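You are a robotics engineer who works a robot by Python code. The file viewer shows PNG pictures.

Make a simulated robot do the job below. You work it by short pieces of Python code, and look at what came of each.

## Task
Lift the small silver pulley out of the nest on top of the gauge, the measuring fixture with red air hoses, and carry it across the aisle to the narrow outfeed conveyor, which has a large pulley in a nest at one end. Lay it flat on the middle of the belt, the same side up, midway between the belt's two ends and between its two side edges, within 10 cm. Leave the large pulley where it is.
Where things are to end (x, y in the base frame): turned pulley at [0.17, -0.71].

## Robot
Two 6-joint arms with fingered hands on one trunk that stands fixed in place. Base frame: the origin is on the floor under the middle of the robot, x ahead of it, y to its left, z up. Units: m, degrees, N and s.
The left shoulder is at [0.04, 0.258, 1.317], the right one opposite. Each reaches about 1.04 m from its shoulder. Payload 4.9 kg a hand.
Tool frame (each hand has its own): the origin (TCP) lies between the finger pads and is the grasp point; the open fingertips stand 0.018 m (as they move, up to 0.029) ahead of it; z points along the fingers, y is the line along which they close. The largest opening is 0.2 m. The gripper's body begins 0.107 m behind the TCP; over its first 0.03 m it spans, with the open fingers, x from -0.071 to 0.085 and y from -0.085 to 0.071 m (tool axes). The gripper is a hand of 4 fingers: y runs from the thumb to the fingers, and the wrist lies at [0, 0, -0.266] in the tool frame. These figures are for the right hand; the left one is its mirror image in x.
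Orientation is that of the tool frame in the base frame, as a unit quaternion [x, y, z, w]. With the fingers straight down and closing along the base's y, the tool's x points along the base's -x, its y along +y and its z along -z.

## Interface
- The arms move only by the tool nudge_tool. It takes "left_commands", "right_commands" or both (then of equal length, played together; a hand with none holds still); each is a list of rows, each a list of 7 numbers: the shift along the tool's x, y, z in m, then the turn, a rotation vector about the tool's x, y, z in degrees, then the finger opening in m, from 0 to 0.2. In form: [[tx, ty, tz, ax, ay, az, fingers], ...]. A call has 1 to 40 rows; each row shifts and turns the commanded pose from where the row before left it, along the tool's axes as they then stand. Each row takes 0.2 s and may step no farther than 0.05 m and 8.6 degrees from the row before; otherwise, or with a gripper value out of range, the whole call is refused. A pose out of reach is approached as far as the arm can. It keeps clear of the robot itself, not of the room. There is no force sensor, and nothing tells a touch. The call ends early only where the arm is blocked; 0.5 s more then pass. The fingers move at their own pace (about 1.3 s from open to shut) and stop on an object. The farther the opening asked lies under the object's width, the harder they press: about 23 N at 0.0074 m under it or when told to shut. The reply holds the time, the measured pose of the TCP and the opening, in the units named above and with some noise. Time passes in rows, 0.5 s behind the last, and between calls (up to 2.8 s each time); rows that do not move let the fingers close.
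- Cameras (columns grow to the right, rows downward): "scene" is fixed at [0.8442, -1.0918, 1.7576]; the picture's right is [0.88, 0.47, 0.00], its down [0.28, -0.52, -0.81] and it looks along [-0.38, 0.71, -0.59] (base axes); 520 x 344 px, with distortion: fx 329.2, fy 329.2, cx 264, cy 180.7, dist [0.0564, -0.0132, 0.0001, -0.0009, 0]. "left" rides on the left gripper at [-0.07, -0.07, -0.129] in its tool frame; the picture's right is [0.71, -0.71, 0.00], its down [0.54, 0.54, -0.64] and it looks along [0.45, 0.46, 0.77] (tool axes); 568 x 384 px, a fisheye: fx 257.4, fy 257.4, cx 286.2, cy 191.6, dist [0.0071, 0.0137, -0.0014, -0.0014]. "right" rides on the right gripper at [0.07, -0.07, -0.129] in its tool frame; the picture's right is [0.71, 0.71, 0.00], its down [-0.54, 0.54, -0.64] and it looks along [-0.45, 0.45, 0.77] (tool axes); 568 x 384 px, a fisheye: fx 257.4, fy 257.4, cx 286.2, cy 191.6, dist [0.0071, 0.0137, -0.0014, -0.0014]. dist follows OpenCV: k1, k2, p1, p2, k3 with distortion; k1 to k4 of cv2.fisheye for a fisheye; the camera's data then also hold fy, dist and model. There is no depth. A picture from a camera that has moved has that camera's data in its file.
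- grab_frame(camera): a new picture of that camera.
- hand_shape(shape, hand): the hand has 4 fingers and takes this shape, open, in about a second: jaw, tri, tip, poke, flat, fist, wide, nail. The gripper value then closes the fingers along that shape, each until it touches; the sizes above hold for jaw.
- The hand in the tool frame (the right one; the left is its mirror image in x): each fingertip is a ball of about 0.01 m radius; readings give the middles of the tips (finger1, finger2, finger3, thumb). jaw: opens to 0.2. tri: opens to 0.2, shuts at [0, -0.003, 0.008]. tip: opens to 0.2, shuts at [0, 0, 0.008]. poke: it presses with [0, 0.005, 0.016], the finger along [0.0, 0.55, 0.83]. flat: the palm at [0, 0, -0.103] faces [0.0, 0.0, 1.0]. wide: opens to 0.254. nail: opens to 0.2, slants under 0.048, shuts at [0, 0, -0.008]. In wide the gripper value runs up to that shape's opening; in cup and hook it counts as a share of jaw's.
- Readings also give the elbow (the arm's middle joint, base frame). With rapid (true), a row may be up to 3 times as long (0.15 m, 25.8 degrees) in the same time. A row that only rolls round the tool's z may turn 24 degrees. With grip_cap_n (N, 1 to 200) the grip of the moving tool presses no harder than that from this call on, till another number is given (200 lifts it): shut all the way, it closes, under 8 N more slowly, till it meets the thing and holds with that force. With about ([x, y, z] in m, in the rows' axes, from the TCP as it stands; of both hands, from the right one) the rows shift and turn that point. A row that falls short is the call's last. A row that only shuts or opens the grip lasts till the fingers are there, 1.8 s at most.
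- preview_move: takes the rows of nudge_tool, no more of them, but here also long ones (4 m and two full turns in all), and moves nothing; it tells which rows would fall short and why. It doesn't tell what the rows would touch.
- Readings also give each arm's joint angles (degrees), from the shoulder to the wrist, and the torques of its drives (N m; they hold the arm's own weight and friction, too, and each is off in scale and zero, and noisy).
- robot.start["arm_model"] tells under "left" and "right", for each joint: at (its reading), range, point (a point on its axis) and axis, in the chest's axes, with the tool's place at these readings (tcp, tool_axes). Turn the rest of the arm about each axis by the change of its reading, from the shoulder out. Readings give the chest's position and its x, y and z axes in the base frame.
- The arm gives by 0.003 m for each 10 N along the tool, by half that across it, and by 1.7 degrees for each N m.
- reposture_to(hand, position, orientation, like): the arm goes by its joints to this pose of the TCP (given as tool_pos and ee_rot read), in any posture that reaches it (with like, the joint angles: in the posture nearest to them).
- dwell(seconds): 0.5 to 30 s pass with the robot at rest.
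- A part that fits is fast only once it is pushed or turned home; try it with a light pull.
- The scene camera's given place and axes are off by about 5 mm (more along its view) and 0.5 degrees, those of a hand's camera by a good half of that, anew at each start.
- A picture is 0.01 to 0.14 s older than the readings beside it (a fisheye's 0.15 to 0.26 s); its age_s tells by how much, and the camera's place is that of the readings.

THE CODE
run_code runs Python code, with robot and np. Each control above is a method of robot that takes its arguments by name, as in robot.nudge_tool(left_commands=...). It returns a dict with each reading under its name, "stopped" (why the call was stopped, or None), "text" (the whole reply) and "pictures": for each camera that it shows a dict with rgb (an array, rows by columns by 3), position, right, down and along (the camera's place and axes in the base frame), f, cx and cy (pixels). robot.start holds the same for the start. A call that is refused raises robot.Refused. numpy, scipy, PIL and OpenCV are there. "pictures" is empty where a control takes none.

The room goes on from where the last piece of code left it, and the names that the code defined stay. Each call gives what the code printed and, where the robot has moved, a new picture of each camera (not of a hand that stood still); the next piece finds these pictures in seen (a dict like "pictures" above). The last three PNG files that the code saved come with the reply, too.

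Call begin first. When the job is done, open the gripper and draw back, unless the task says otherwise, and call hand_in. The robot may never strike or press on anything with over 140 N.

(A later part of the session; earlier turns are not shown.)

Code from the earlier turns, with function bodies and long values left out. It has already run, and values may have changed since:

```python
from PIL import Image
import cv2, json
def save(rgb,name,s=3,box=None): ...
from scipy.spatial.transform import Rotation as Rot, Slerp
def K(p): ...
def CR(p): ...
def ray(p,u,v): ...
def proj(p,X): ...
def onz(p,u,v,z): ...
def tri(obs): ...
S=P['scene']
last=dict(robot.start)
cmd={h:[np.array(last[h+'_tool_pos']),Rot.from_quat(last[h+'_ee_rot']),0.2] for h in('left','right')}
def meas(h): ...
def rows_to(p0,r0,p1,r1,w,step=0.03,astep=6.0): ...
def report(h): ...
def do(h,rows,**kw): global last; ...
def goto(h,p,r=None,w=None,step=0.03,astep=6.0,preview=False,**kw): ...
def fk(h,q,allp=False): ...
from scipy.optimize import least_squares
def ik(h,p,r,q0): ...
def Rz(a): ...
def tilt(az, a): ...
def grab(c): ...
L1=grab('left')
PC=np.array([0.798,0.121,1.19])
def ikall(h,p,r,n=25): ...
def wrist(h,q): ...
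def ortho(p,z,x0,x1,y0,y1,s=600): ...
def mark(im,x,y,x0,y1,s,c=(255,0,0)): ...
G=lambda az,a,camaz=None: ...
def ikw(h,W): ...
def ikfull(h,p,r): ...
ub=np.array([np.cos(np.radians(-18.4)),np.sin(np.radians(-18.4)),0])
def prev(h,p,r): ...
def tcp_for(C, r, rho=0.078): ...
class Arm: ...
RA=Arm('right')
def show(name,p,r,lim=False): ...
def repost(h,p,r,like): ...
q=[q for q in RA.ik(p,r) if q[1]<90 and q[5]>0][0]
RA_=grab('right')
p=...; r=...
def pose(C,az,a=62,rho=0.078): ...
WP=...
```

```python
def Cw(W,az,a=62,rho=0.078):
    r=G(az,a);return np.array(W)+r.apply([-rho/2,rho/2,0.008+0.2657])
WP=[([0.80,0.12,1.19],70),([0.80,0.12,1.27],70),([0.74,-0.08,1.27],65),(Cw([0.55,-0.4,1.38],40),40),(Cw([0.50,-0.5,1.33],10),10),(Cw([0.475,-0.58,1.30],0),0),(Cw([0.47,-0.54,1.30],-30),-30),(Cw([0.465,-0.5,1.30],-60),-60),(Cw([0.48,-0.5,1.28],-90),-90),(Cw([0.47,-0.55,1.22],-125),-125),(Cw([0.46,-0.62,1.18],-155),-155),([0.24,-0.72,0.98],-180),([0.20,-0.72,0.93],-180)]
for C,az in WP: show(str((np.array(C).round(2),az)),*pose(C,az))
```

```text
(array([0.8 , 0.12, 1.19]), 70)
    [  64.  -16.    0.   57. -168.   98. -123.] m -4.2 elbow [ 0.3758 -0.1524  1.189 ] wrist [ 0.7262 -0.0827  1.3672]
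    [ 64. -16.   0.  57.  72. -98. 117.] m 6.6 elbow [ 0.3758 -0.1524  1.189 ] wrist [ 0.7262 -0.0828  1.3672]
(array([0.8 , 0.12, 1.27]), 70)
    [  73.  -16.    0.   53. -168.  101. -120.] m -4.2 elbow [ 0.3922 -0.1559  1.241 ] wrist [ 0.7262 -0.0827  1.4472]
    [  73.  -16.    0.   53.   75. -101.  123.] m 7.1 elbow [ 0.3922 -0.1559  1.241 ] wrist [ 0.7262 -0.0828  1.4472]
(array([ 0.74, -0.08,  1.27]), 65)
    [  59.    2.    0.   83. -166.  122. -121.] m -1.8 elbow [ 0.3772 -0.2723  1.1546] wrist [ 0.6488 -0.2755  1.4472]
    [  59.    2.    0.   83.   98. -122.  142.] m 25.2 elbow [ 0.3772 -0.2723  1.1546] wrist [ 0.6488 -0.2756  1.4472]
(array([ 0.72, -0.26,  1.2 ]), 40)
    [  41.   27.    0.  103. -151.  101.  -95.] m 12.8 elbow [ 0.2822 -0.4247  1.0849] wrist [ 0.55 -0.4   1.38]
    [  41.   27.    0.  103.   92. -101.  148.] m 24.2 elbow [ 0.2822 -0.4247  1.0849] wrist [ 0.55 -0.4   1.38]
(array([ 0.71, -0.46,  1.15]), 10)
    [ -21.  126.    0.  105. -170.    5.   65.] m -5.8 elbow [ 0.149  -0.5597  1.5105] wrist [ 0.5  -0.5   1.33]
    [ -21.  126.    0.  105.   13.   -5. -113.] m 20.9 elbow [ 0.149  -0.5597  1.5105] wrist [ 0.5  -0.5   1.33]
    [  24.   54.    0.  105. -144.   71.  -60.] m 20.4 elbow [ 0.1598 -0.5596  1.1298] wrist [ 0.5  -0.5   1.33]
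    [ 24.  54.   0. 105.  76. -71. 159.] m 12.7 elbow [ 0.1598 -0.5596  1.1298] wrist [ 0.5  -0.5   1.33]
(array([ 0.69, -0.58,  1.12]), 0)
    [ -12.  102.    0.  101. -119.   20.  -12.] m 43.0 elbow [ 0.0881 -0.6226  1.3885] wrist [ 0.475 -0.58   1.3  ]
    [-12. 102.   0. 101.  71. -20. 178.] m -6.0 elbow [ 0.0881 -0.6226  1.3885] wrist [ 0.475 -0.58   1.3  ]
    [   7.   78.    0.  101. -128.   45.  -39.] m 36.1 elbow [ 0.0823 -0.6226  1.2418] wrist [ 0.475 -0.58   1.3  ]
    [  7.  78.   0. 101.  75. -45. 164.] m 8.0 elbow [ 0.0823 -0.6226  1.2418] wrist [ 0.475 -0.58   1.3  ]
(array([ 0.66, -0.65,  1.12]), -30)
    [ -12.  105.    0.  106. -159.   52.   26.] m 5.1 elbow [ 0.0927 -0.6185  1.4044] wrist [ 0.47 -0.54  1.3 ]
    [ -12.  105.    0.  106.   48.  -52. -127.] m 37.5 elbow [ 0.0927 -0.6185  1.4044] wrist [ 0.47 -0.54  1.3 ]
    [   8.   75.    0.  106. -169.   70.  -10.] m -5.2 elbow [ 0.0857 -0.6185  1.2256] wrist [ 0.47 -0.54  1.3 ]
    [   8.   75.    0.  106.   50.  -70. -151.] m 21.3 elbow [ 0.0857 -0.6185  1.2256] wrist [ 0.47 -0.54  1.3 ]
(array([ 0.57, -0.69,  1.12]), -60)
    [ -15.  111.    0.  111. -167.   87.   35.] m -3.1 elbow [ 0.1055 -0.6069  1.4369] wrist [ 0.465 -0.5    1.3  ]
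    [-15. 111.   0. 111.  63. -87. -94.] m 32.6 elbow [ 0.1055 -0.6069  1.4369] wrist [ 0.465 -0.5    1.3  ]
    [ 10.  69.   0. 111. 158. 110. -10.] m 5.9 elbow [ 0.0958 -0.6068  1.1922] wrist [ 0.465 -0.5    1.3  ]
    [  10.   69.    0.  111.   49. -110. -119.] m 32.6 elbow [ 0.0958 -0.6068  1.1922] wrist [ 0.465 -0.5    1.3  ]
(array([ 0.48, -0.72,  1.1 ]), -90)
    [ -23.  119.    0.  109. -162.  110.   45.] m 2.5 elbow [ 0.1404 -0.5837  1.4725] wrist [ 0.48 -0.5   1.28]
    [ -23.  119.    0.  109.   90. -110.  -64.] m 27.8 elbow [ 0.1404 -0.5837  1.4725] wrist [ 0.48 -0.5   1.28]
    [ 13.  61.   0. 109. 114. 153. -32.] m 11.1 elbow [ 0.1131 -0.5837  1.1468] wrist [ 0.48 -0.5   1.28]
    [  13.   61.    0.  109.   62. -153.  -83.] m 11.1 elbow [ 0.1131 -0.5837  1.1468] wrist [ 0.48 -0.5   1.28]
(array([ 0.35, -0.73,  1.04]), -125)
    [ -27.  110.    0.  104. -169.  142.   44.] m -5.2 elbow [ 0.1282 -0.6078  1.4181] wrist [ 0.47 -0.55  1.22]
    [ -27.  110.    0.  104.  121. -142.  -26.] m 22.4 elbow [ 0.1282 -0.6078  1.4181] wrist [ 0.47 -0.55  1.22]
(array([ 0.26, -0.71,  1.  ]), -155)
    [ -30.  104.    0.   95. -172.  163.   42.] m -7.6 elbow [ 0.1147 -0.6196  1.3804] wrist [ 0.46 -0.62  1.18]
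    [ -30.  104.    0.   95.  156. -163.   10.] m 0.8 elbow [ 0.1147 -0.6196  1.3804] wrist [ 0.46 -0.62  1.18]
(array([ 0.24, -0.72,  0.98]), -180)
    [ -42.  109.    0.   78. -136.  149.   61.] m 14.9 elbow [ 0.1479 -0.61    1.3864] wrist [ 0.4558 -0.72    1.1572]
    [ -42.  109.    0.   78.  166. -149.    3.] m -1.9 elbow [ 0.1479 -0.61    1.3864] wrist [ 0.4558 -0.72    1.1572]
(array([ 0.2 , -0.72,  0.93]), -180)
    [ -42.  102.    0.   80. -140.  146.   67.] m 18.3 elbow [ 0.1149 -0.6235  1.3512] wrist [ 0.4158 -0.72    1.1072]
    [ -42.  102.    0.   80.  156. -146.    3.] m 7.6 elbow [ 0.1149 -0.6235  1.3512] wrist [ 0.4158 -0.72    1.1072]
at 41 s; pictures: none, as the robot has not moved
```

```python
def jpath(q0,q1,n=21,verbose=False):
    q0=np.array(q0,float);q1=np.array(q1,float)
    F=[fk('right',q0+(q1-q0)*t,True) for t in np.linspace(0,1,n)];Pp=np.array([f[0] for f in F])
    line=Pp[0]+np.outer(np.linspace(0,1,n),Pp[-1]-Pp[0])
    dev=np.linalg.norm(Pp-line,axis=1).max();sink=min(Pp[0,2],Pp[-1,2])-Pp[:,2].min()
    rot=max(np.degrees(np.arccos(np.clip((F[0][1].T@[0,0,1.])@(f[1].T@[0,0,1.]),-1,1))) for f in F)
    if verbose:
        for f in F[::2]: print('     ',f[0],f[1][:,2],f[2][3])
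    return round(dev,3),round(sink,3),round(rot,1),Pp.min(0),Pp.max(0)
qn=last['right_joint angles']
for W,az in (([0.5,-0.5,1.42],0),([0.5,-0.5,1.42],20),([0.5,-0.5,1.42],40),([0.5,-0.45,1.48],20),([0.5,-0.45,1.48],50)):
    p,r=pose(Cw(W,az),az)
    for q in RA.ik(p,r):
        if q[1]<90 and q[5]>0: print(W,az,p,q.round(0),jpath(qn,q))
```

```text
[0.5, -0.5, 1.42] 0 [ 0.7346 -0.5     1.2953] [  38.   51.    0.  103. -159.   89.  -60.] (np.float64(0.259), np.float64(0.0), np.float64(38.9), array([ 0.6008, -0.6377,  1.2953]), array([ 0.7363, -0.2499,  1.4734]))
[0.5, -0.5, 1.42] 20 [ 0.7205 -0.4198  1.2953] [  38.   51.    0.  103. -140.   87.  -74.] (np.float64(0.291), np.float64(0.0), np.float64(39.5), array([ 0.6008, -0.6149,  1.2953]), array([ 0.7345, -0.2499,  1.4826]))
[0.5, -0.5, 1.42] 40 [ 0.6797 -0.3492  1.2953] [  38.   51.    0.  103. -124.   92.  -90.] (np.float64(0.327), np.float64(0.004), np.float64(39.5), array([ 0.6008, -0.6054,  1.2914]), array([ 0.7272, -0.2499,  1.4888]))
[0.5, -0.45, 1.48] 20 [ 0.7205 -0.3698  1.3553] [  49.   39.    0.  104. -158.  105.  -79.] (np.float64(0.327), np.float64(0.003), np.float64(41.6), array([ 0.6008, -0.6284,  1.3475]), array([ 0.7411, -0.2499,  1.4943]))
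[0.5, -0.45, 1.48] 50 [ 0.6508 -0.2703  1.3553] [  49.   39.    0.  104. -134.  111.  -97.] (np.float64(0.374), np.float64(0.02), np.float64(40.7), array([ 0.6008, -0.6133,  1.3304]), array([ 0.7295, -0.2499,  1.5002]))
at 41 s; pictures: none, as the robot has not moved
```

```python
def trace(p0,r0,q0,p1,r1,n=20):
    q=np.array(q0,float);mm=999;sl=Slerp([0,1],Rot.concatenate([r0,r1]));mx=0
    for t in np.linspace(0,1,n+1)[1:]:
        s=RA.ik(np.array(p0)+(np.array(p1)-np.array(p0))*t,sl(t),False)
        if not s: return None,-999,0
        s=[q+((x-q+180)%360-180) for x in s];qq=min(s,key=lambda x:np.abs(x-q).sum())
        mx=max(mx,np.abs(qq-q).max());q=qq;mm=min(mm,RA.margin(q))
    return q,round(mm,1),round(mx,1)
p1,r1=pose(Cw([0.51,-0.52,1.40],35,72),35,72)
q1,mm,mx=trace(*cmd['right'][:2],qn,p1,r1);print(p1,q1.round(0),mm,mx)
for W,az in (([0.5,-0.52,1.40],20),([0.5,-0.52,1.40],35)):
    p,r=pose(Cw(W,az),az)
    for q in RA.ik(p,r):
        print(W,az,p,q.round(0),jpath(q1,q))
```

```text
[ 0.717  -0.3751  1.3179] [ -16.  128.    0.  100. -133.  -29.   39.] 2.4 2.8
[0.5, -0.52, 1.4] 20 [ 0.7205 -0.4398  1.2753] [-13. 125.   0. 102. -15.  14. -98.] (np.float64(0.079), np.float64(0.0), np.float64(10.0), array([ 0.717 , -0.4772,  1.2753]), array([ 0.7568, -0.3751,  1.3474]))
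[0.5, -0.52, 1.4] 20 [ 0.7205 -0.4398  1.2753] [  34.   55.    0.  102. -134.   81.  -74.] (np.float64(0.2), np.float64(0.001), np.float64(14.1), array([ 0.717 , -0.6037,  1.2738]), array([ 0.7347, -0.3751,  1.3761]))
[0.5, -0.52, 1.4] 20 [ 0.7205 -0.4398  1.2753] [ 34.  55.   0. 102.  92. -81. 152.] (np.float64(0.393), np.float64(0.01), np.float64(159.9), array([ 0.6497, -0.7567,  1.2656]), array([ 0.7255, -0.3751,  1.5694]))
[0.5, -0.52, 1.4] 35 [ 0.6922 -0.3854  1.2753] [ -13.  125.    0.  102.    1.   27. -128.] (np.float64(0.109), np.float64(0.015), np.float64(14.5), array([ 0.6922, -0.4792,  1.2599]), array([ 0.7562, -0.3751,  1.3428]))
[0.5, -0.52, 1.4] 35 [ 0.6922 -0.3854  1.2753] [  34.   55.    0.  102. -122.   84.  -87.] (np.float64(0.219), np.float64(0.008), np.float64(13.3), array([ 0.6922, -0.5938,  1.2672]), array([ 0.7355, -0.3751,  1.3734]))
[0.5, -0.52, 1.4] 35 [ 0.6922 -0.3854  1.2753] [ 34.  55.   0. 102. 107. -84. 142.] (np.float64(0.415), np.float64(0.027), np.float64(162.4), array([ 0.6519, -0.7598,  1.2479]), array([ 0.717 , -0.3751,  1.567 ]))
at 41 s; pictures: none, as the robot has not moved
```

```python
p1,r1=pose(Cw([0.49,-0.55,1.37],35,72),35,72)
q1,mm,mx=trace(*cmd['right'][:2],qn,p1,r1);print(p1,q1.round(0),mm,mx)
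p,r=pose(Cw([0.485,-0.55,1.37],20),20)
q=[q for q in RA.ik(p,r) if q[1]<90 and q[5]>0][0];j=jpath(q1,q);print(q.round(0),j)
if mm>0 and j[0]<0.17:
    goto('right',p1,r1)
    repost('right',p,r,q)
```

```text
[ 0.697  -0.4051  1.2879] [ -12.  116.    0.  101. -156.  -27.   51.] 2.8 2.9
[  24.   66.    0.  102. -119.   67.  -71.] (np.float64(0.163), np.float64(0.0), np.float64(15.3), array([ 0.697 , -0.5894,  1.2453]), array([ 0.7315, -0.4051,  1.3529]))
right t 42.7 pos [ 0.6973 -0.4054  1.2877] z [ 0.7777  0.5472 -0.3095] y [ 0.2259 -0.7026 -0.6748] w 0.1391 q [-12.1, 116.5, 0.0, 101.3, -155.8, -27.0, 51.1] stopped None
  err [ 0.0003 -0.0003 -0.0002] 0.21
right t 47.0 pos [ 0.7057 -0.4703  1.2448] z [ 0.8299  0.302  -0.4691] y [-0.0679 -0.7799 -0.6222] w 0.1391 q [-10.2, 114.1, 0.0, 102.4, -43.5, 17.4, -82.0] stopped None
  err [ 0.0002 -0.0005 -0.0005] 0.20688657654121848
at 47 s; pictures: scene, right
```

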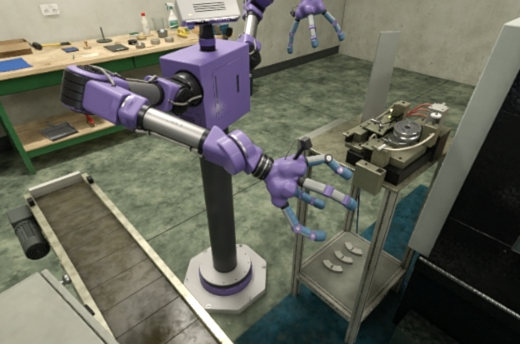

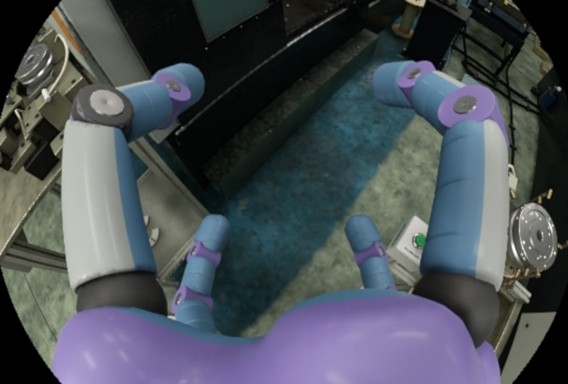

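```python
print(jpath(last['right_joint angles'],q), q, fk('right',q)[0])
try:
    repost('right',p,r,q)
except robot.Refused as e: print('refused',e)
print(last['text'][:300])
```

```text
(np.float64(0.028), np.float64(0.004), np.float64(0.6), array([ 0.6799, -0.4808,  1.241 ]), array([ 0.7055, -0.4697,  1.2485])) [  23.8424   65.7675    0.      102.3424 -119.1697   66.613   -70.7686] [ 0.7055 -0.4698  1.2453]
right t 47.4 pos [ 0.7059 -0.4703  1.2447] z [ 0.8299  0.302  -0.4691] y [-0.0679 -0.7799 -0.6222] w 0.1391 q [-10.2, 114.1, 0.0, 102.4, -43.4, 17.4, -82.0] stopped None
  err [ 0.0004 -0.0005 -0.0006] 0.20688657654121848
time_s: 47.4
left_tool_pos: [0.3287, 0.3646, 1.3967]
left_ee_rot: [0.97, 0.172, 0.151, 0.088]
left_width: 0.1999
left_shape: jaw
left_fingertips: [[-0.1094, 0.0005, 0.0085], [0.0009, 0.1098, 0.0093], [0.1097, 0.0002, 0.0083], [0.0001, -0.1101, 0.0078]]
left_joint angles: [44.2, 124.7, 0.0, 125.7, -7
at 47 s; pictures: scene
```

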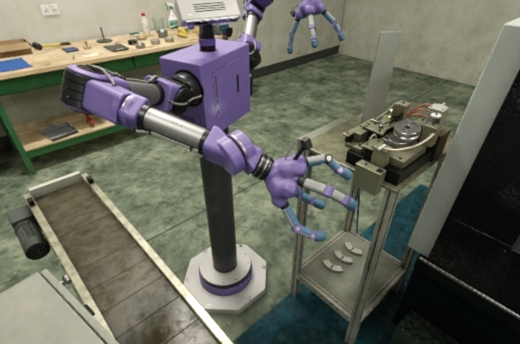

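```python
p,r=pose(Cw([0.55,-0.39,1.44],35),35)
sols=RA.ik(p,r);print([s.round(0) for s in sols])
q=[q for q in sols if q[1]<90 and q[5]>0][0];print(p,q.round(0),jpath(last['right_joint angles'],q,verbose=True))
try:
    repost('right',p,r,q)
except robot.Refused as e: print('refused',e)
```

```text
[array([  49.,   24.,    0.,  101., -161.,  108.,  -93.]), array([  49.,   24.,    0.,  101.,   88., -108.,  156.])]
      [ 0.7053 -0.4696  1.2451] [ 0.83    0.3024 -0.4687] [ 0.0992 -0.5987  1.4611]
      [ 0.6896 -0.4729  1.2455] [ 0.813   0.3569 -0.4601] [ 0.08   -0.6184  1.4111]
      [ 0.6791 -0.4718  1.2414] [ 0.7961  0.399  -0.455 ] [ 0.0717 -0.6292  1.3569]
      [ 0.6748 -0.4659  1.235 ] [ 0.7808  0.4296 -0.4536] [ 0.075  -0.6307  1.3016]
      [ 0.677  -0.4546  1.229 ] [ 0.7682  0.4504 -0.4551] [ 0.0899 -0.623   1.2485]
      [ 0.6851 -0.4375  1.2259] [ 0.7583  0.4634 -0.4585] [ 0.1152 -0.6061  1.2007]
      [ 0.6974 -0.414   1.2279] [ 0.7509  0.4713 -0.4627] [ 0.1492 -0.5806  1.161 ]
      [ 0.712 -0.384  1.237] [ 0.7449  0.4769 -0.4667] [ 0.1895 -0.5471  1.1315]
      [ 0.7263 -0.3475  1.2543] [ 0.7391  0.4829 -0.4696] [ 0.2332 -0.5065  1.1138]
      [ 0.7373 -0.3045  1.2805] [ 0.7323  0.4921 -0.4707] [ 0.2771 -0.4596  1.1085]
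      [ 0.7422 -0.2554  1.3153] [ 0.7233  0.5064 -0.4694] [ 0.3181 -0.4077  1.1155]
[ 0.7422 -0.2554  1.3153] [  49.   24.    0.  101. -161.  108.  -93.] (np.float64(0.101), np.float64(0.019), np.float64(3.2), array([ 0.6748, -0.4729,  1.2259]), array([ 0.7422, -0.2554,  1.3153]))
refused it found no way there; nothing moved
at 47 s; pictures: scene
```

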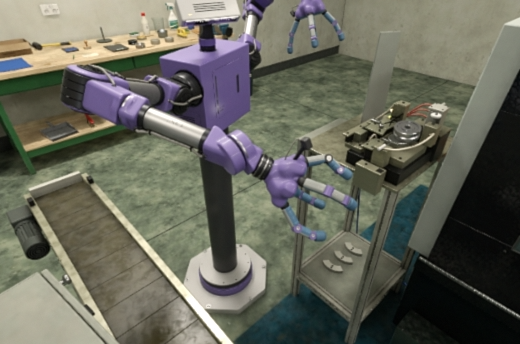

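```python
def prev(h,p,r,full=False):
    p0,r0,w=cmd[h]
    d=r0.inv().apply(np.array(p)-p0);rv=np.degrees((r0.inv()*r).as_rotvec())
    t=robot.preview_move(**{h+'_commands':[[*map(float,d),*map(float,rv),w]]})['text']
    print('  ',t if full else t.split('\n')[0])
for W,az in (([0.55,-0.39,1.44],35),([0.55,-0.40,1.35],35),([0.6,-0.3,1.4],60),([0.68,-0.2,1.45],75),([0.475,-0.6,1.33],20),([0.47,-0.62,1.32],20),([0.46,-0.62,1.32],20),([0.44,-0.62,1.32],20)):
    p,r=pose(Cw(W,az),az);print(W,az,[s.round(0).tolist() for s in RA.ik(p,r)]);prev('right',p,r)
```

```text
[0.55, -0.39, 1.44] 35 [[49.0, 24.0, 0.0, 101.0, -161.0, 108.0, -93.0], [49.0, 24.0, 0.0, 101.0, 88.0, -108.0, 156.0]]
   right hand would fall short: row 1 (row 1: joint 2 at its end (1 is at the shoulder); short by 0.058 m and 4.0 degrees; another posture of the arm reaches the last pose)
[0.55, -0.4, 1.35] 35 [[37.0, 27.0, 0.0, 103.0, -153.0, 96.0, -91.0], [37.0, 27.0, 0.0, 103.0, 85.0, -96.0, 147.0]]
   right hand would fall short: row 1 (row 1: joint 2, 6 at its end (1 is at the shoulder); short by 0.045 m and 3.0 degrees; another posture of the arm reaches the last pose)
[0.6, -0.3, 1.4] 60 [[49.0, 7.0, 0.0, 95.0, -163.0, 119.0, -116.0], [49.0, 7.0, 0.0, 95.0, 97.0, -119.0, 145.0]]
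   right hand would fall short: row 1 (row 1: joint 2 at its end (1 is at the shoulder); short by 0.178 m and 19.0 degrees; another posture of the arm reaches the last pose)
[0.68, -0.2, 1.45] 75 [[63.0, -6.0, 0.0, 74.0, 97.0, -123.0, 137.0]]
   right hand would fall short: row 1 (row 1: joint 2 at its end (1 is at the shoulder); short by 0.316 m and 34.0 degrees; another posture of the arm reaches the last pose)
[0.475, -0.6, 1.33] 20 [[-6.0, 100.0, 0.0, 98.0, -61.0, 27.0, -82.0], [-6.0, 100.0, 0.0, 98.0, 132.0, -27.0, 111.0], [10.0, 80.0, 0.0, 98.0, -95.0, 47.0, -75.0], [10.0, 80.0, 0.0, 98.0, 110.0, -47.0, 130.0]]
   every row is in reach
[0.47, -0.62, 1.32] 20 []
   right hand would fall short: row 1 (row 1: the arm can't take that pose from this posture; short by 0.007 m and 0.0 degrees; no clear posture reaches the last pose from here; it does with the tool turned by [8.0, -8.0, 9.0] degrees about the base axes)
[0.46, -0.62, 1.32] 20 []
   right hand would fall short: row 1 (row 1: the arm can't take that pose from this posture; short by 0.033 m and 0.0 degrees; no clear posture reaches the last pose from here; it does with the tool turned by [-8.0, 8.0, -9.0] degrees about the base axes)
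[0.44, -0.62, 1.32] 20 []
   right hand would fall short: row 1 (row 1: the arm can't take that pose from this posture; short by 0.058 m and 0.0 degrees; no clear posture reaches the last pose from here; it does with the tool turned by [-5.0, 14.0, 0.0] degrees about the base axes)
at 47 s; pictures: scene
```

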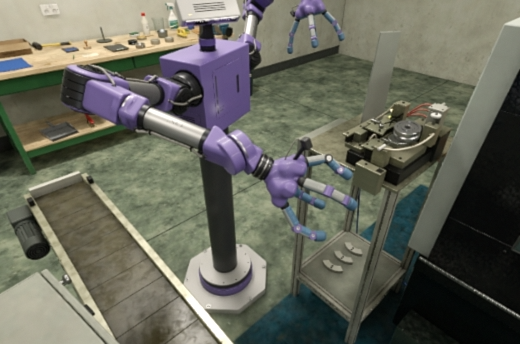

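```python
p,r=pose(Cw([0.472,-0.59,1.36],20),20)
sols=RA.ik(p,r);print([s.round(0).tolist() for s in sols])
goto('right',p,r,step=0.02)
q=[q for q in sols if q[1]<90 and q[5]>0][0];print(jpath(last['right_joint angles'],q))
try:
    repost('right',p,r,q)
except robot.Refused as e: print('refused',e)
```

```text
[[-2.0, 100.0, 0.0, 100.0, -68.0, 30.0, -76.0], [-2.0, 100.0, 0.0, 100.0, 128.0, -30.0, 119.0], [13.0, 80.0, 0.0, 100.0, -98.0, 51.0, -72.0], [13.0, 80.0, 0.0, 100.0, 109.0, -51.0, 135.0]]
right t 48.5 pos [ 0.6931 -0.5089  1.2371] z [ 0.8299  0.302  -0.4691] y [-0.0679 -0.7799 -0.6222] w 0.1391 q [-1.2, 99.2, 0.0, 100.0, -68.9, 31.2, -76.2] stopped None
  err [0.0006 0.0009 0.0018] 0.21
(np.float64(0.005), np.float64(0.0), np.float64(0.0), array([ 0.6879, -0.5118,  1.2352]), array([ 0.6925, -0.5095,  1.2375]))
right t 50.2 pos [ 0.6928 -0.5094  1.2343] z [ 0.8299  0.302  -0.4691] y [-0.0679 -0.7799 -0.6222] w 0.1391 q [-2.0, 99.9, 0.0, 99.9, -67.4, 30.4, -76.7] stopped None
  err [ 0.0003  0.0004 -0.001 ] 0.20688657654121848
at 50 s; pictures: scene, right
```

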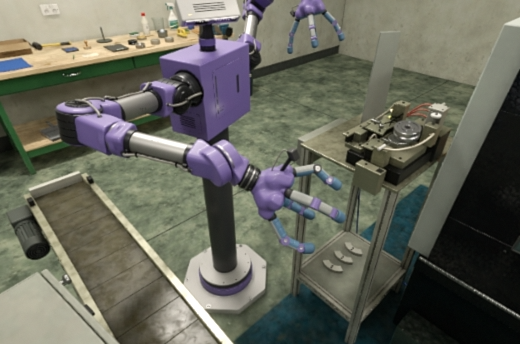

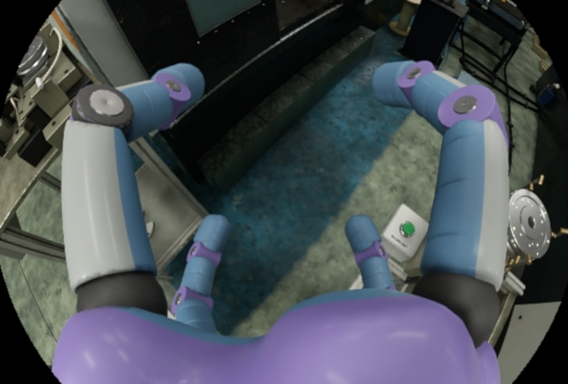

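```python
for x in (0.469,0.467,0.465,0.463):
    p,r=pose(Cw([x,-0.59,1.36],20),20)
    print(x,[s.round(0).tolist() for s in RA.ik(p,r) if s[5]>0])
    goto('right',p,r,step=0.02)
```

```text
0.469 [[2.0, 95.0, 0.0, 100.0, -76.0, 35.0, -73.0], [10.0, 85.0, 0.0, 100.0, -92.0, 46.0, -72.0]]
right t 50.8 pos [ 0.6895 -0.5102  1.2367] z [ 0.8296  0.3045 -0.4681] y [-0.0654 -0.7796 -0.6229] w 0.1391 q [1.5, 95.5, 0.0, 100.4, -75.8, 34.7, -73.8] stopped None
  err [ 0.     -0.0004  0.0014] 0.3
0.467 []
right t 51.2 pos [ 0.6882 -0.5095  1.2359] z [ 0.8296  0.3045 -0.4681] y [-0.0654 -0.7796 -0.6229] w 0.1391 q [3.8, 92.6, 0.0, 100.6, -80.8, 37.7, -72.7] stopped None
  err [0.0007 0.0003 0.0006] 0.3
0.465 []
right t 51.7 pos [ 0.6882 -0.5092  1.2357] z [ 0.8296  0.3045 -0.4681] y [-0.0654 -0.7796 -0.6229] w 0.1391 q [3.7, 92.6, 0.0, 100.6, -80.7, 37.7, -72.7] stopped None
  err [0.0027 0.0006 0.0004] 0.3
0.463 []
right t 51.9 pos [ 0.6882 -0.5092  1.2357] z [ 0.8296  0.3045 -0.4681] y [-0.0654 -0.7796 -0.6229] w 0.1391 q [3.7, 92.7, 0.0, 100.6, -80.7, 37.7, -72.6] stopped None
  err [0.0047 0.0006 0.0004] 0.3
at 52 s; pictures: scene, right
```

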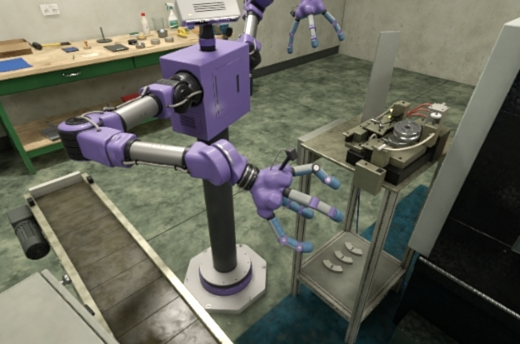

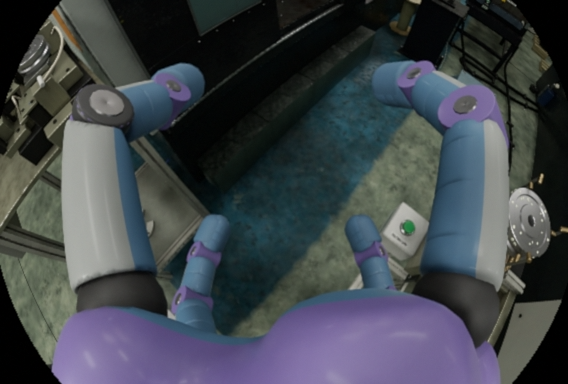

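```python
def jrows(h,qs,w=None):
    # rows that follow the model's poses for the joint list, from the commanded pose
    p0,r0,w0=cmd[h];w=w0 if w is None else w;rows=[]
    for q in qs:
        p1,R1=fk(h,q);r1=Rot.from_matrix(R1)
        rows+=rows_to(p0,r0,p1,r1,w,0.049,8.5);p0,r0=p1,r1
    return rows,[p0,r0,w]
cmd['right'][0]=np.array(last['right_tool_pos'])
q0=np.array(last['right_joint angles'])
qs=[q0+np.array([0.2,-6,0,0,0,0,0])*k for k in range(1,4)]
rows,end=jrows('right',qs);print(np.array(rows),end[0])
print(robot.preview_move(right_commands=rows)['text'])
do('right',rows);cmd['right']=end
```

```text
[[-0.0213  0.0037  0.017   3.6761 -0.5816  4.558   0.14  ]
 [-0.0213  0.0031  0.0171  3.6924 -0.5169  4.7052  0.14  ]
 [-0.0214  0.0029  0.0172  3.702  -0.5329  4.6959  0.14  ]] [ 0.6944 -0.4591  1.1707]
every row is in reach
right fingertips at the last pose, as now bent (base frame): [[0.745, -0.512, 1.202], [0.696, -0.499, 1.102], [0.654, -0.4, 1.133], [0.703, -0.412, 1.234]]
right t 53.0 pos [ 0.6928 -0.4603  1.1708] z [ 0.8232  0.4494 -0.3469] y [-0.0488 -0.5527 -0.8319] w 0.1391 q [4.0, 75.4, 0.0, 100.5, -79.7, 37.6, -73.1] stopped None
at 53 s; pictures: scene, right
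```

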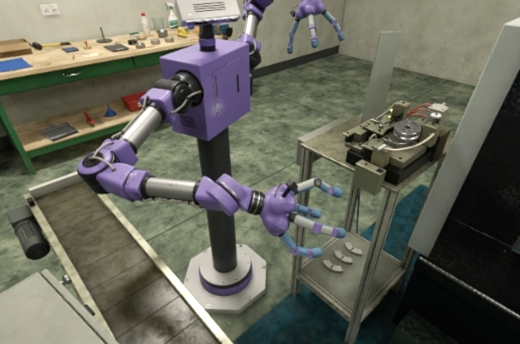

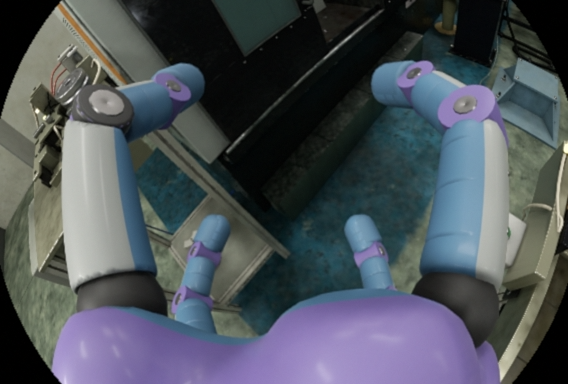

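```python
def pick(p,r,qref):
    s=RA.ik(p,r,False);qref=np.array(qref);s=[qref+((x-qref+180)%360-180) for x in s]
    return min(s,key=lambda x:np.abs(x-qref).sum())
def plan(wps,q0=None):
    p0,r0,_=cmd['right'];q=np.array(last['right_joint angles'] if q0 is None else q0)
    for p,r in wps:
        q,mm,mx=trace(p0,r0,q,p,r)
        if q is None: print('unreachable',p);return False
        print(np.array(p),q.round(0),'margin',mm,'maxstep',mx,'elbow',fk('right',q,True)[2][3]);p0,r0=p,r
    return True
wps=[([0.66,-0.38,1.27],G(50,62)),([0.66,-0.22,1.34],G(78,62)),([0.74,-0.05,1.35],G(88,62))]
plan(wps)
```

```text
[ 0.66 -0.38  1.27] [  34.   57.    0.   96. -109.   92. -106.] margin 43.4 maxstep 3.1 elbow [ 0.1827 -0.5694  1.1652]
[ 0.66 -0.22  1.34] [  59.   25.    0.   83. -144.  138. -137.] margin 19.8 maxstep 2.7 elbow [ 0.3456 -0.4158  1.1686]
[ 0.74 -0.05  1.35] [  74.    2.    0.   57. -163.  137. -150.] margin 0.7 maxstep 2.1 elbow [ 0.4069 -0.2739  1.2431]
at 53 s; pictures: none, as the robot has not moved
```

```python
wps=[([0.66,-0.38,1.27],G(50,62)),([0.66,-0.22,1.33],G(78,62)),([0.72,-0.03,1.34],G(88,66))]
plan(wps)
for p,r in wps: goto('right',p,r)
V1=grab('right');save(V1['rgb'],'a.png',2.5)
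```

```text
[ 0.66 -0.38  1.27] [  34.   57.    0.   96. -109.   92. -106.] margin 43.4 maxstep 3.1 elbow [ 0.1827 -0.5694  1.1652]
[ 0.66 -0.22  1.33] [  57.   25.    0.   84. -143.  136. -137.] margin 20.6 maxstep 2.6 elbow [ 0.3417 -0.4171  1.162 ]
[ 0.72 -0.03  1.34] [  67.    1.    0.   65. -157.  133. -144.] margin 6.9 maxstep 1.5 elbow [ 0.3966 -0.2675  1.2028]
right t 54.7 pos [ 0.6594 -0.3805  1.2703] z [ 0.5697  0.675  -0.4689] y [ 0.328  -0.7098 -0.6233] w 0.1391 q [33.8, 57.1, 0.0, 96.7, -107.8, 91.4, -106.0] stopped None
  err [-0.0006 -0.0005  0.0003] 0.16
right t 56.4 pos [ 0.6576 -0.2202  1.3309] z [ 0.1852  0.8638 -0.4685] y [ 0.6207 -0.4724 -0.6257] w 0.1391 q [57.1, 25.6, 0.0, 84.3, -142.8, 136.3, -135.9] stopped None
  err [-0.0024 -0.0002  0.0009] 0.17
right t 58.3 pos [ 0.7186 -0.0312  1.3405] z [ 0.0283  0.9113 -0.4107] y [ 0.6933 -0.3139 -0.6487] w 0.1391 q [67.3, 1.4, 0.0, 65.5, -157.5, 133.5, -143.6] stopped None
  err [-0.0014 -0.0012  0.0005] 0.42
at 58 s; pictures: scene, right, a.png
```

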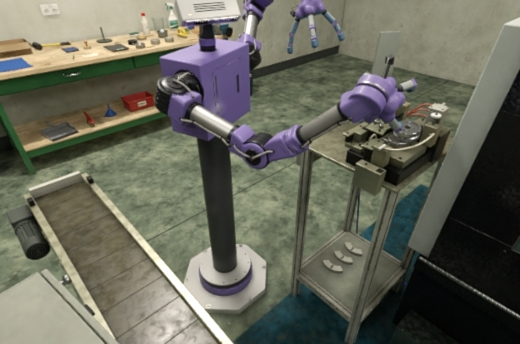

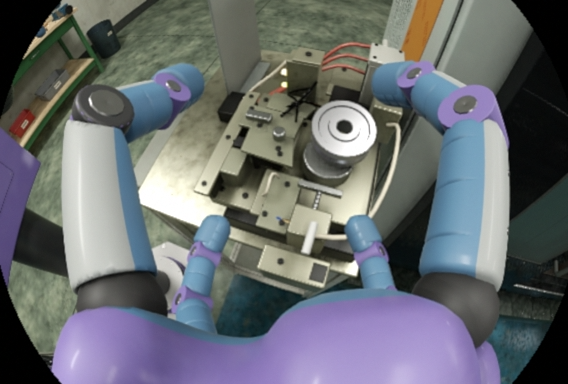

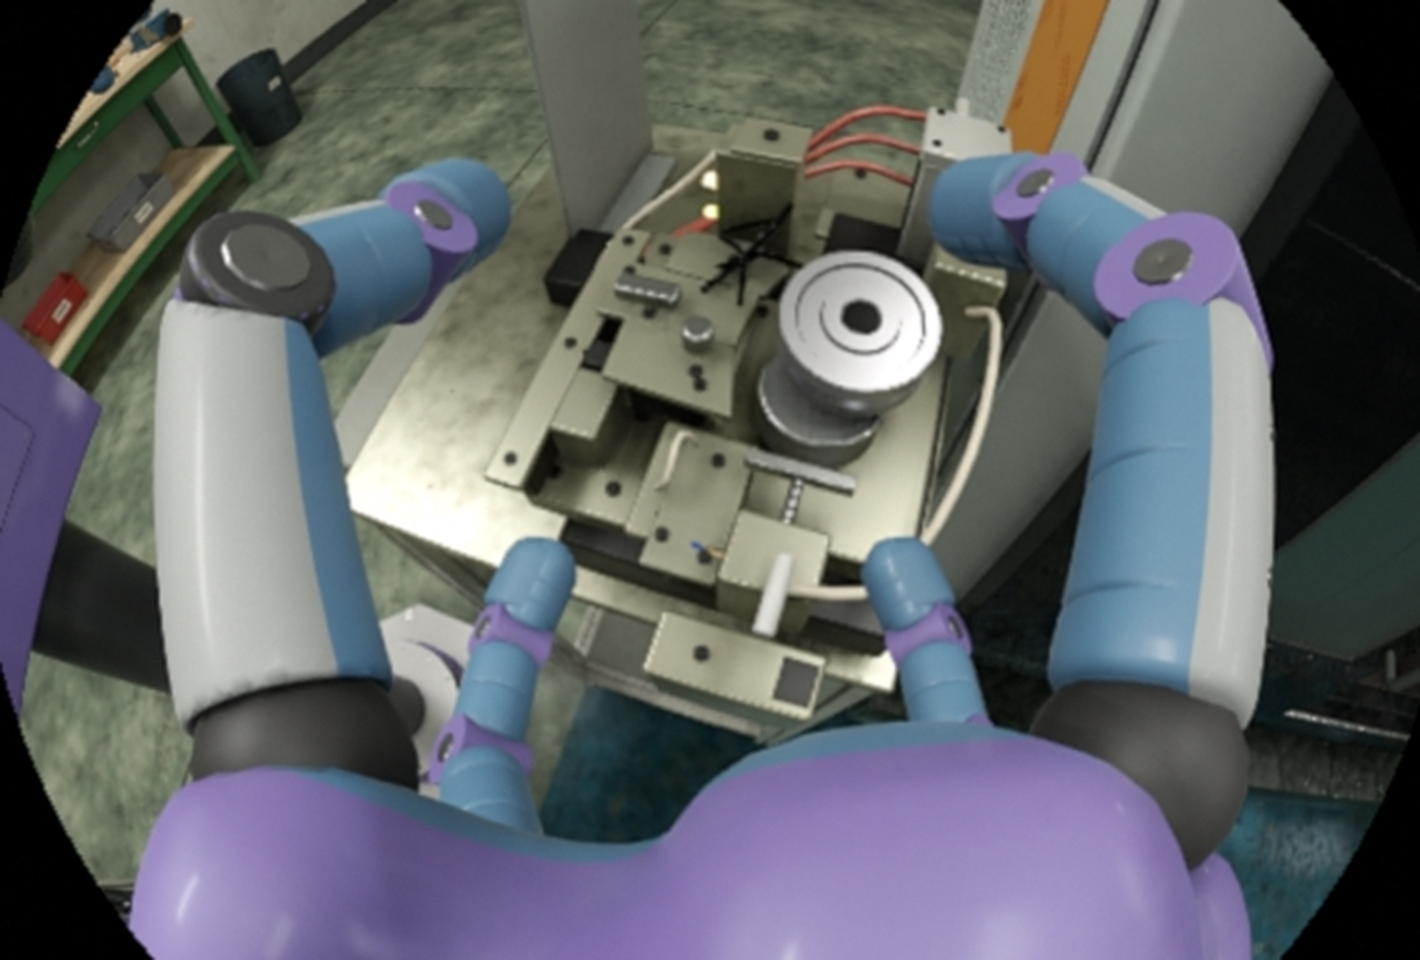

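```python
print('bore',tri([(V1,862/2.5,316/2.5),(RA_,280+668/9,266/9)]))
print('cyl top screw',tri([(V1,1001/2.5,129/2.5),(S,320+885/7,70+255/7)]))
wps=[([0.785,0.085,1.335],G(88,66))]
if plan(wps):
    for p,r in wps: goto('right',p,r,step=0.02)
    robot.dwell(seconds=0.5)
    V2=grab('right');save(V2['rgb'],'a.png',5,(170,30,430,280));save(V1['rgb'],'b.png',6,(230,30,430,270))
```

```text
bore (array([0.8069, 0.1214, 1.2125]), [0.001, 0.001])
cyl top screw (array([0.8997, 0.221 , 1.2701]), [0.01, 0.01])
[0.785 0.085 1.335] [  81.   -8.    0.   36. -154.  114. -144.] margin 6.2 maxstep 2.4 elbow [ 0.41   -0.2056  1.2922]
right t 60.2 pos [0.7815 0.0859 1.3335] z [ 0.0284  0.9118 -0.4096] y [ 0.6956 -0.3123 -0.647 ] w 0.1391 q [80.5, -8.2, 0.0, 36.9, -154.9, 114.4, -143.8] stopped None
  err [-0.0035  0.0009 -0.0015] 0.28
at 61 s; pictures: scene, right, a.png, b.png
```

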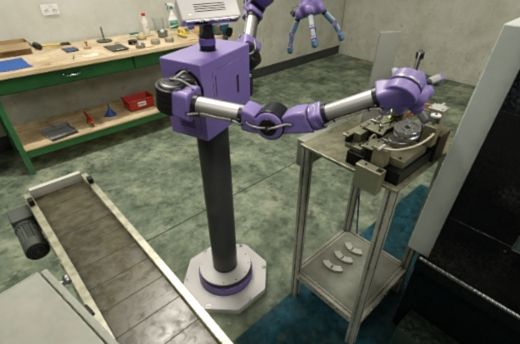

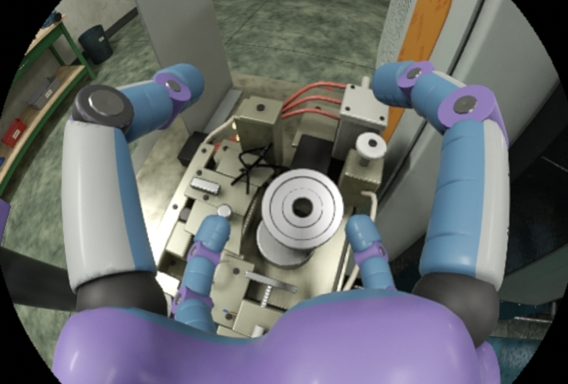

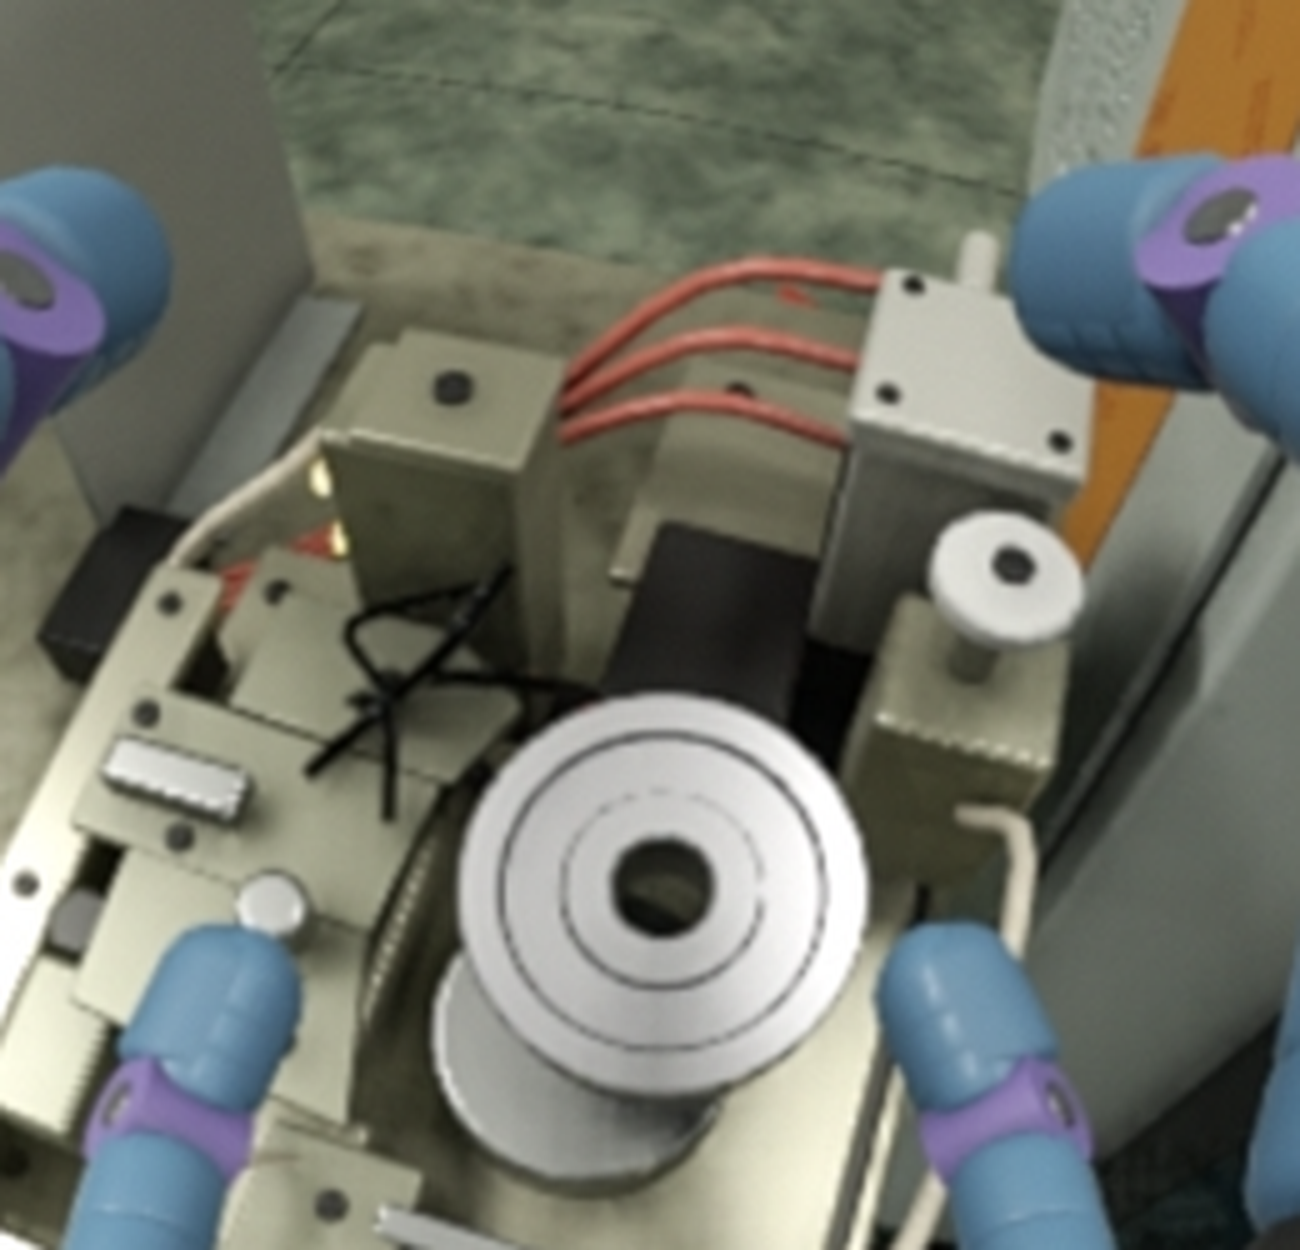

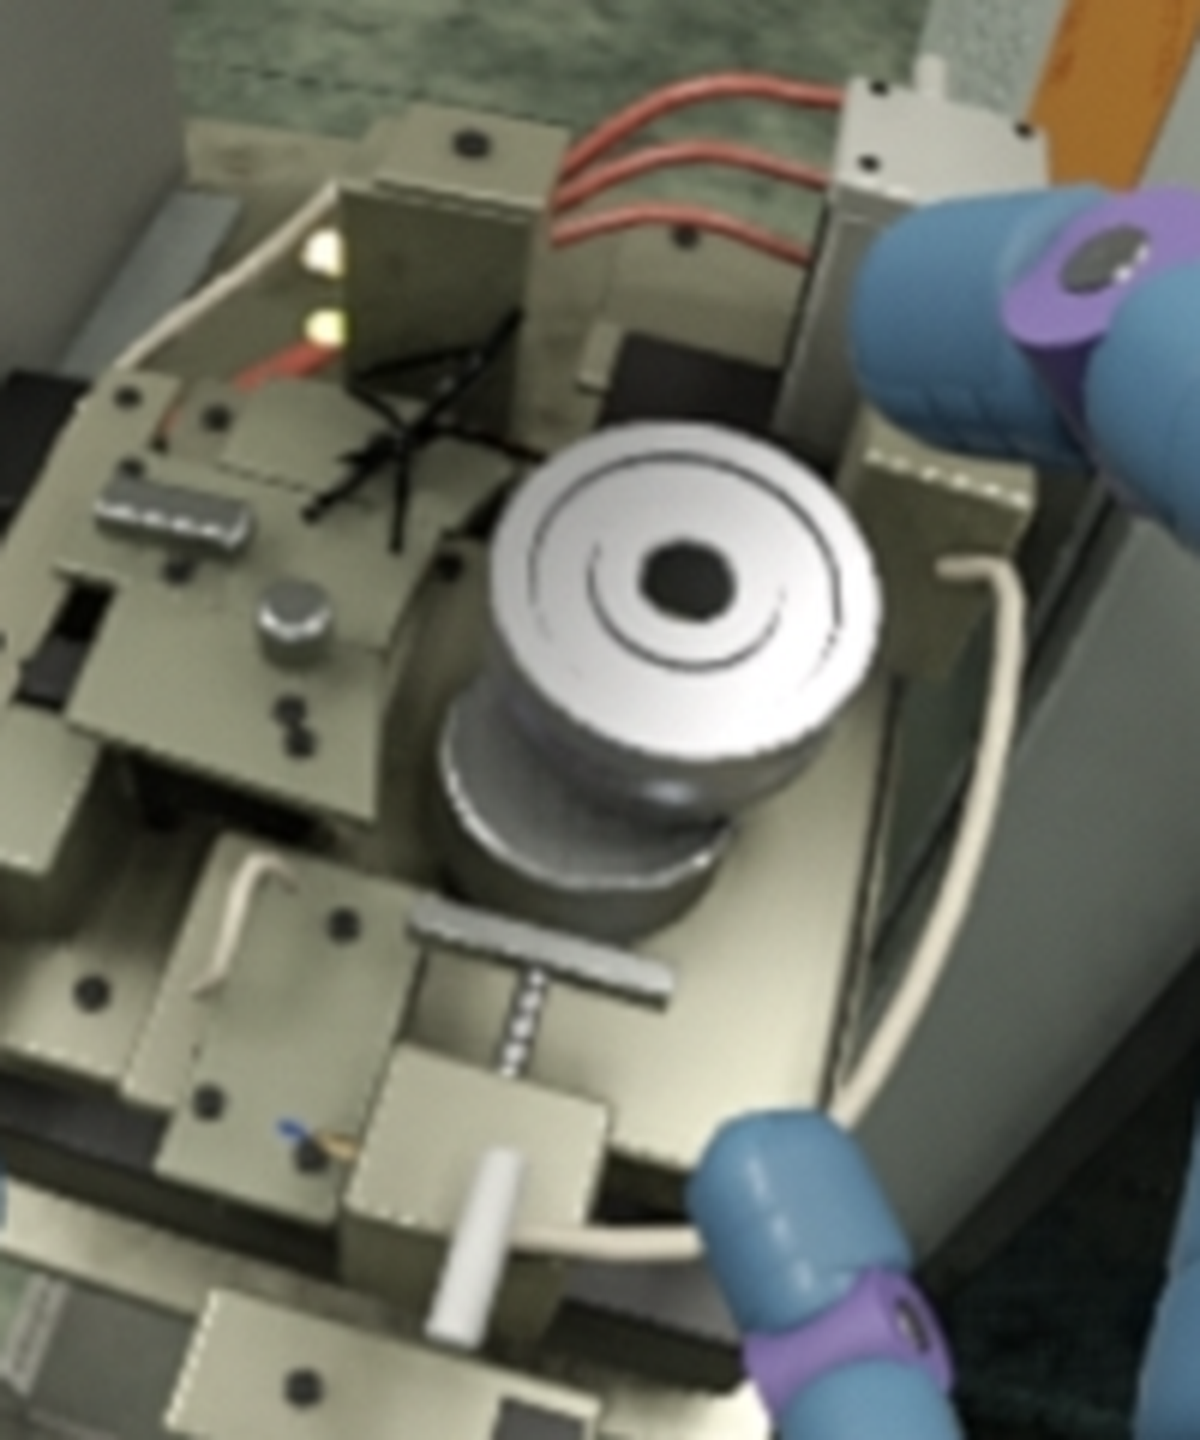

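```python
a2=lambda u,v:(V2,170+u/5-0.4,30+v/5-0.4);a1=lambda u,v:(V1,230+u/6-0.42,30+v/6-0.42);a0=lambda u,v:(RA_,280+u/9-0.44,v/9-0.44)
for n,o in dict(bore=[a2(663,887),a1(688,579),a0(668,266)],knob=[a2(272,906),a1(294,607),a0(268,313)],post=[a2(453,387),a1(471,144)],cylscrew=[a2(887,393),a1(868,162)],blockcorner=[a2(880,718),a1(870,456),a0(810,175)],blockcorner2=[a2(1048,762),a1(1028,497),a0(985,210)],cable=[a2(960,815),a1(942,568),a0(903,293)],whitedisc=[a2(1013,566),a0(925,5)],wire=[a2(388,820),a1(397,550),a0(346,282)],screw=[a2(331,1205),a1(343,925),a0(370,608)],probe=[a1(452,1340),a0(612,870)],probe2=[a1(503,1155),a0(620,715)],blk=[a1(348,1210),a0(460,795)],plate=[a1(375,820),a0(392,495)]).items():
    print(n,*tri(o))
rim=[a2(460,890),a2(868,890),a2(663,692),a2(663,1097),a1(490,575),a1(880,605),a1(675,421),a1(700,758),a0(467,245),a0(863,305),a0(630,146),a0(700,408)]
def fr(x): return [np.linalg.norm(onz(p,u,v,x[2])[:2]-x[:2])-x[3] for p,u,v in rim]
s=least_squares(fr,[.8,.12,1.21,.043]);print(s.x,s.fun)
PCt=s.x.copy()
def circ(p,c,z,R,n=90):
    t=np.linspace(0,2*np.pi,n);return proj(p,np.stack([c[0]+R*np.cos(t),c[1]+R*np.sin(t),np.full(n,z)],1))
def overlay(p,box,sc,circles,name,pts=()):
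    im=np.array(Image.fromarray(np.asarray(p['rgb']).astype(np.uint8)).crop(box).resize(((box[2]-box[0])*sc,(box[3]-box[1])*sc),Image.LANCZOS))
    for c,z,R,col in circles:
        for u,v in circ(p,c,z,R): cv2.circle(im,(int((u-box[0]+.5)*sc),int((v-box[1]+.5)*sc)),1,col,-1)
    for X,col in pts:
        u,v=proj(p,X)[0];cv2.drawMarker(im,(int((u-box[0]+.5)*sc),int((v-box[1]+.5)*sc)),col,cv2.MARKER_CROSS,16,1)
    Image.fromarray(im).save(name)
cs=[(PCt[:2],PCt[2]-d,PCt[3],col) for d,col in ((0,(255,0,0)),(0.01,(0,255,0)),(0.02,(0,0,255)),(0.03,(255,255,0)))]
overlay(RA_,(315,5,395,85),12,cs,'a.png')
```

```text
bore [0.8023 0.1145 1.2192] [0.0012, 0.0019, 0.0015]
knob [0.7133 0.1184 1.2066] [0.001, 0.0019, 0.0012]
post [0.7591 0.2125 1.2714] [0.0, 0.0]
cylscrew [0.8526 0.2002 1.2799] [0.0002, 0.0002]
blockcorner [0.8552 0.1544 1.2208] [0.001, 0.0021, 0.0011]
blockcorner2 [0.8949 0.1409 1.222 ] [0.0015, 0.0026, 0.0019]
cable [0.8795 0.1401 1.1957] [0.0011, 0.0018, 0.0013]
whitedisc [0.8779 0.1644 1.2648] [0.001, 0.001]
wire [0.7385 0.1436 1.1973] [0.0009, 0.0017, 0.0011]
screw [0.7223 0.0548 1.1708] [0.001, 0.0015, 0.0012]
probe [ 0.7407 -0.0443  1.1886] [0.0003, 0.0003]
probe2 [ 0.7528 -0.0086  1.1939] [0.0006, 0.0006]
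blk [ 0.7213 -0.0142  1.1802] [0.0, 0.0]
plate [0.7313 0.0755 1.1843] [0.0006, 0.0006]
[0.8034 0.1177 1.2168 0.0487] [-0.0024 -0.005  -0.002   0.0008 -0.0036 -0.0023  0.0054 -0.0004 -0.0043 -0.0027  0.0063  0.0104]
at 61 s; pictures: a.png
```

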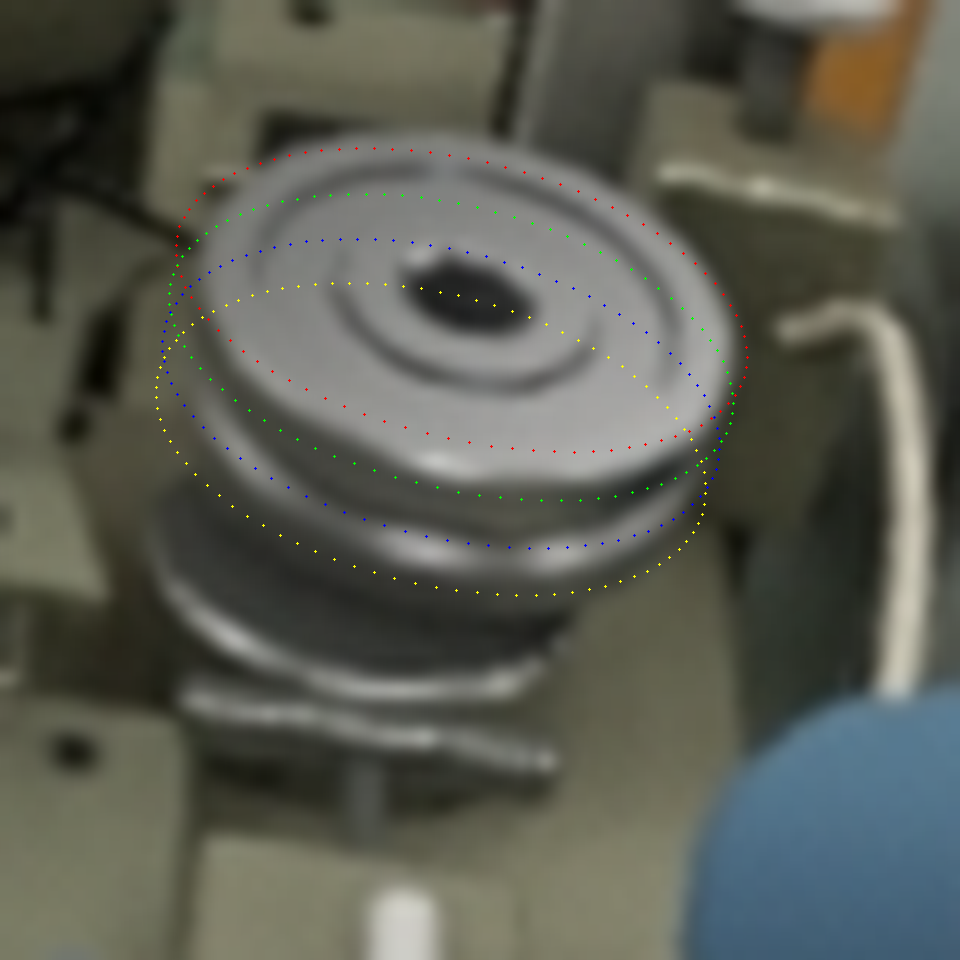

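```python
def onplane(p,u,v,c,n):
    o,d=ray(p,u,v);return o+d*((c-o)@n)/(d@n)
nrm=lambda x:np.array([x[4],x[5],1])/np.linalg.norm([x[4],x[5],1])
rim2=rim+[a2(520,745),a2(808,748),a2(520,1035),a2(808,1035),a1(545,470),a1(825,485),a1(550,700),a1(830,710),a0(520,175),a0(790,200),a0(540,360),a0(810,380)]
def fr(x): return [np.linalg.norm(onplane(p,u,v,x[:3],nrm(x))-x[:3])-x[3] for p,u,v in rim2]
s=least_squares(fr,[.8,.12,1.21,.043,0,0]);print(s.x,s.fun);PX=s.x.copy();N=nrm(PX)
print('tilt',np.degrees(np.arccos(N[2])),'az',np.degrees(np.arctan2(N[1],N[0])))
def circ3(c,n,R,k=70):
    e1=np.cross(n,[1,0,0]);e1/=np.linalg.norm(e1);e2=np.cross(n,e1);t=np.linspace(0,2*np.pi,k)[:,None]
    return c+R*(np.cos(t)*e1+np.sin(t)*e2)
def overlay(p,box,sc,sets,name=None):
    im=np.array(Image.fromarray(np.asarray(p['rgb']).astype(np.uint8)).crop(box).resize(((box[2]-box[0])*sc,(box[3]-box[1])*sc),Image.LANCZOS))
    for X,col in sets:
        for u,v in proj(p,X): cv2.circle(im,(int((u-box[0]+.5)*sc),int((v-box[1]+.5)*sc)),1,col,-1)
    if name: Image.fromarray(im).save(name)
    return im
cs=[(circ3(PX[:3]-N*d,N,PX[3]),col) for d,col in ((0,(255,0,0)),(0.01,(0,255,0)),(0.02,(0,0,255)),(0.03,(255,255,0)))]
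overlay(RA_,(315,5,395,85),12,cs,'a.png');overlay(L1,(245,195,305,245),16,cs,'b.png');overlay(S,(380,110,435,155),18,cs,'c.png');
```

```text
[ 0.8028  0.1164  1.2163  0.045  -0.0999 -0.16  ] [ 0.0013 -0.0013 -0.0004  0.002  -0.0004  0.0009  0.0031 -0.0024 -0.0013  0.0009 -0.001   0.0013  0.0018 -0.0011  0.0015  0.0002  0.0003  0.0021 -0.0024
 -0.0014 -0.0027 -0.0014  0.0005  0.0001]
tilt 10.683484436582075 az -121.99187958772515
at 61 s; pictures: a.png, b.png, c.png
```

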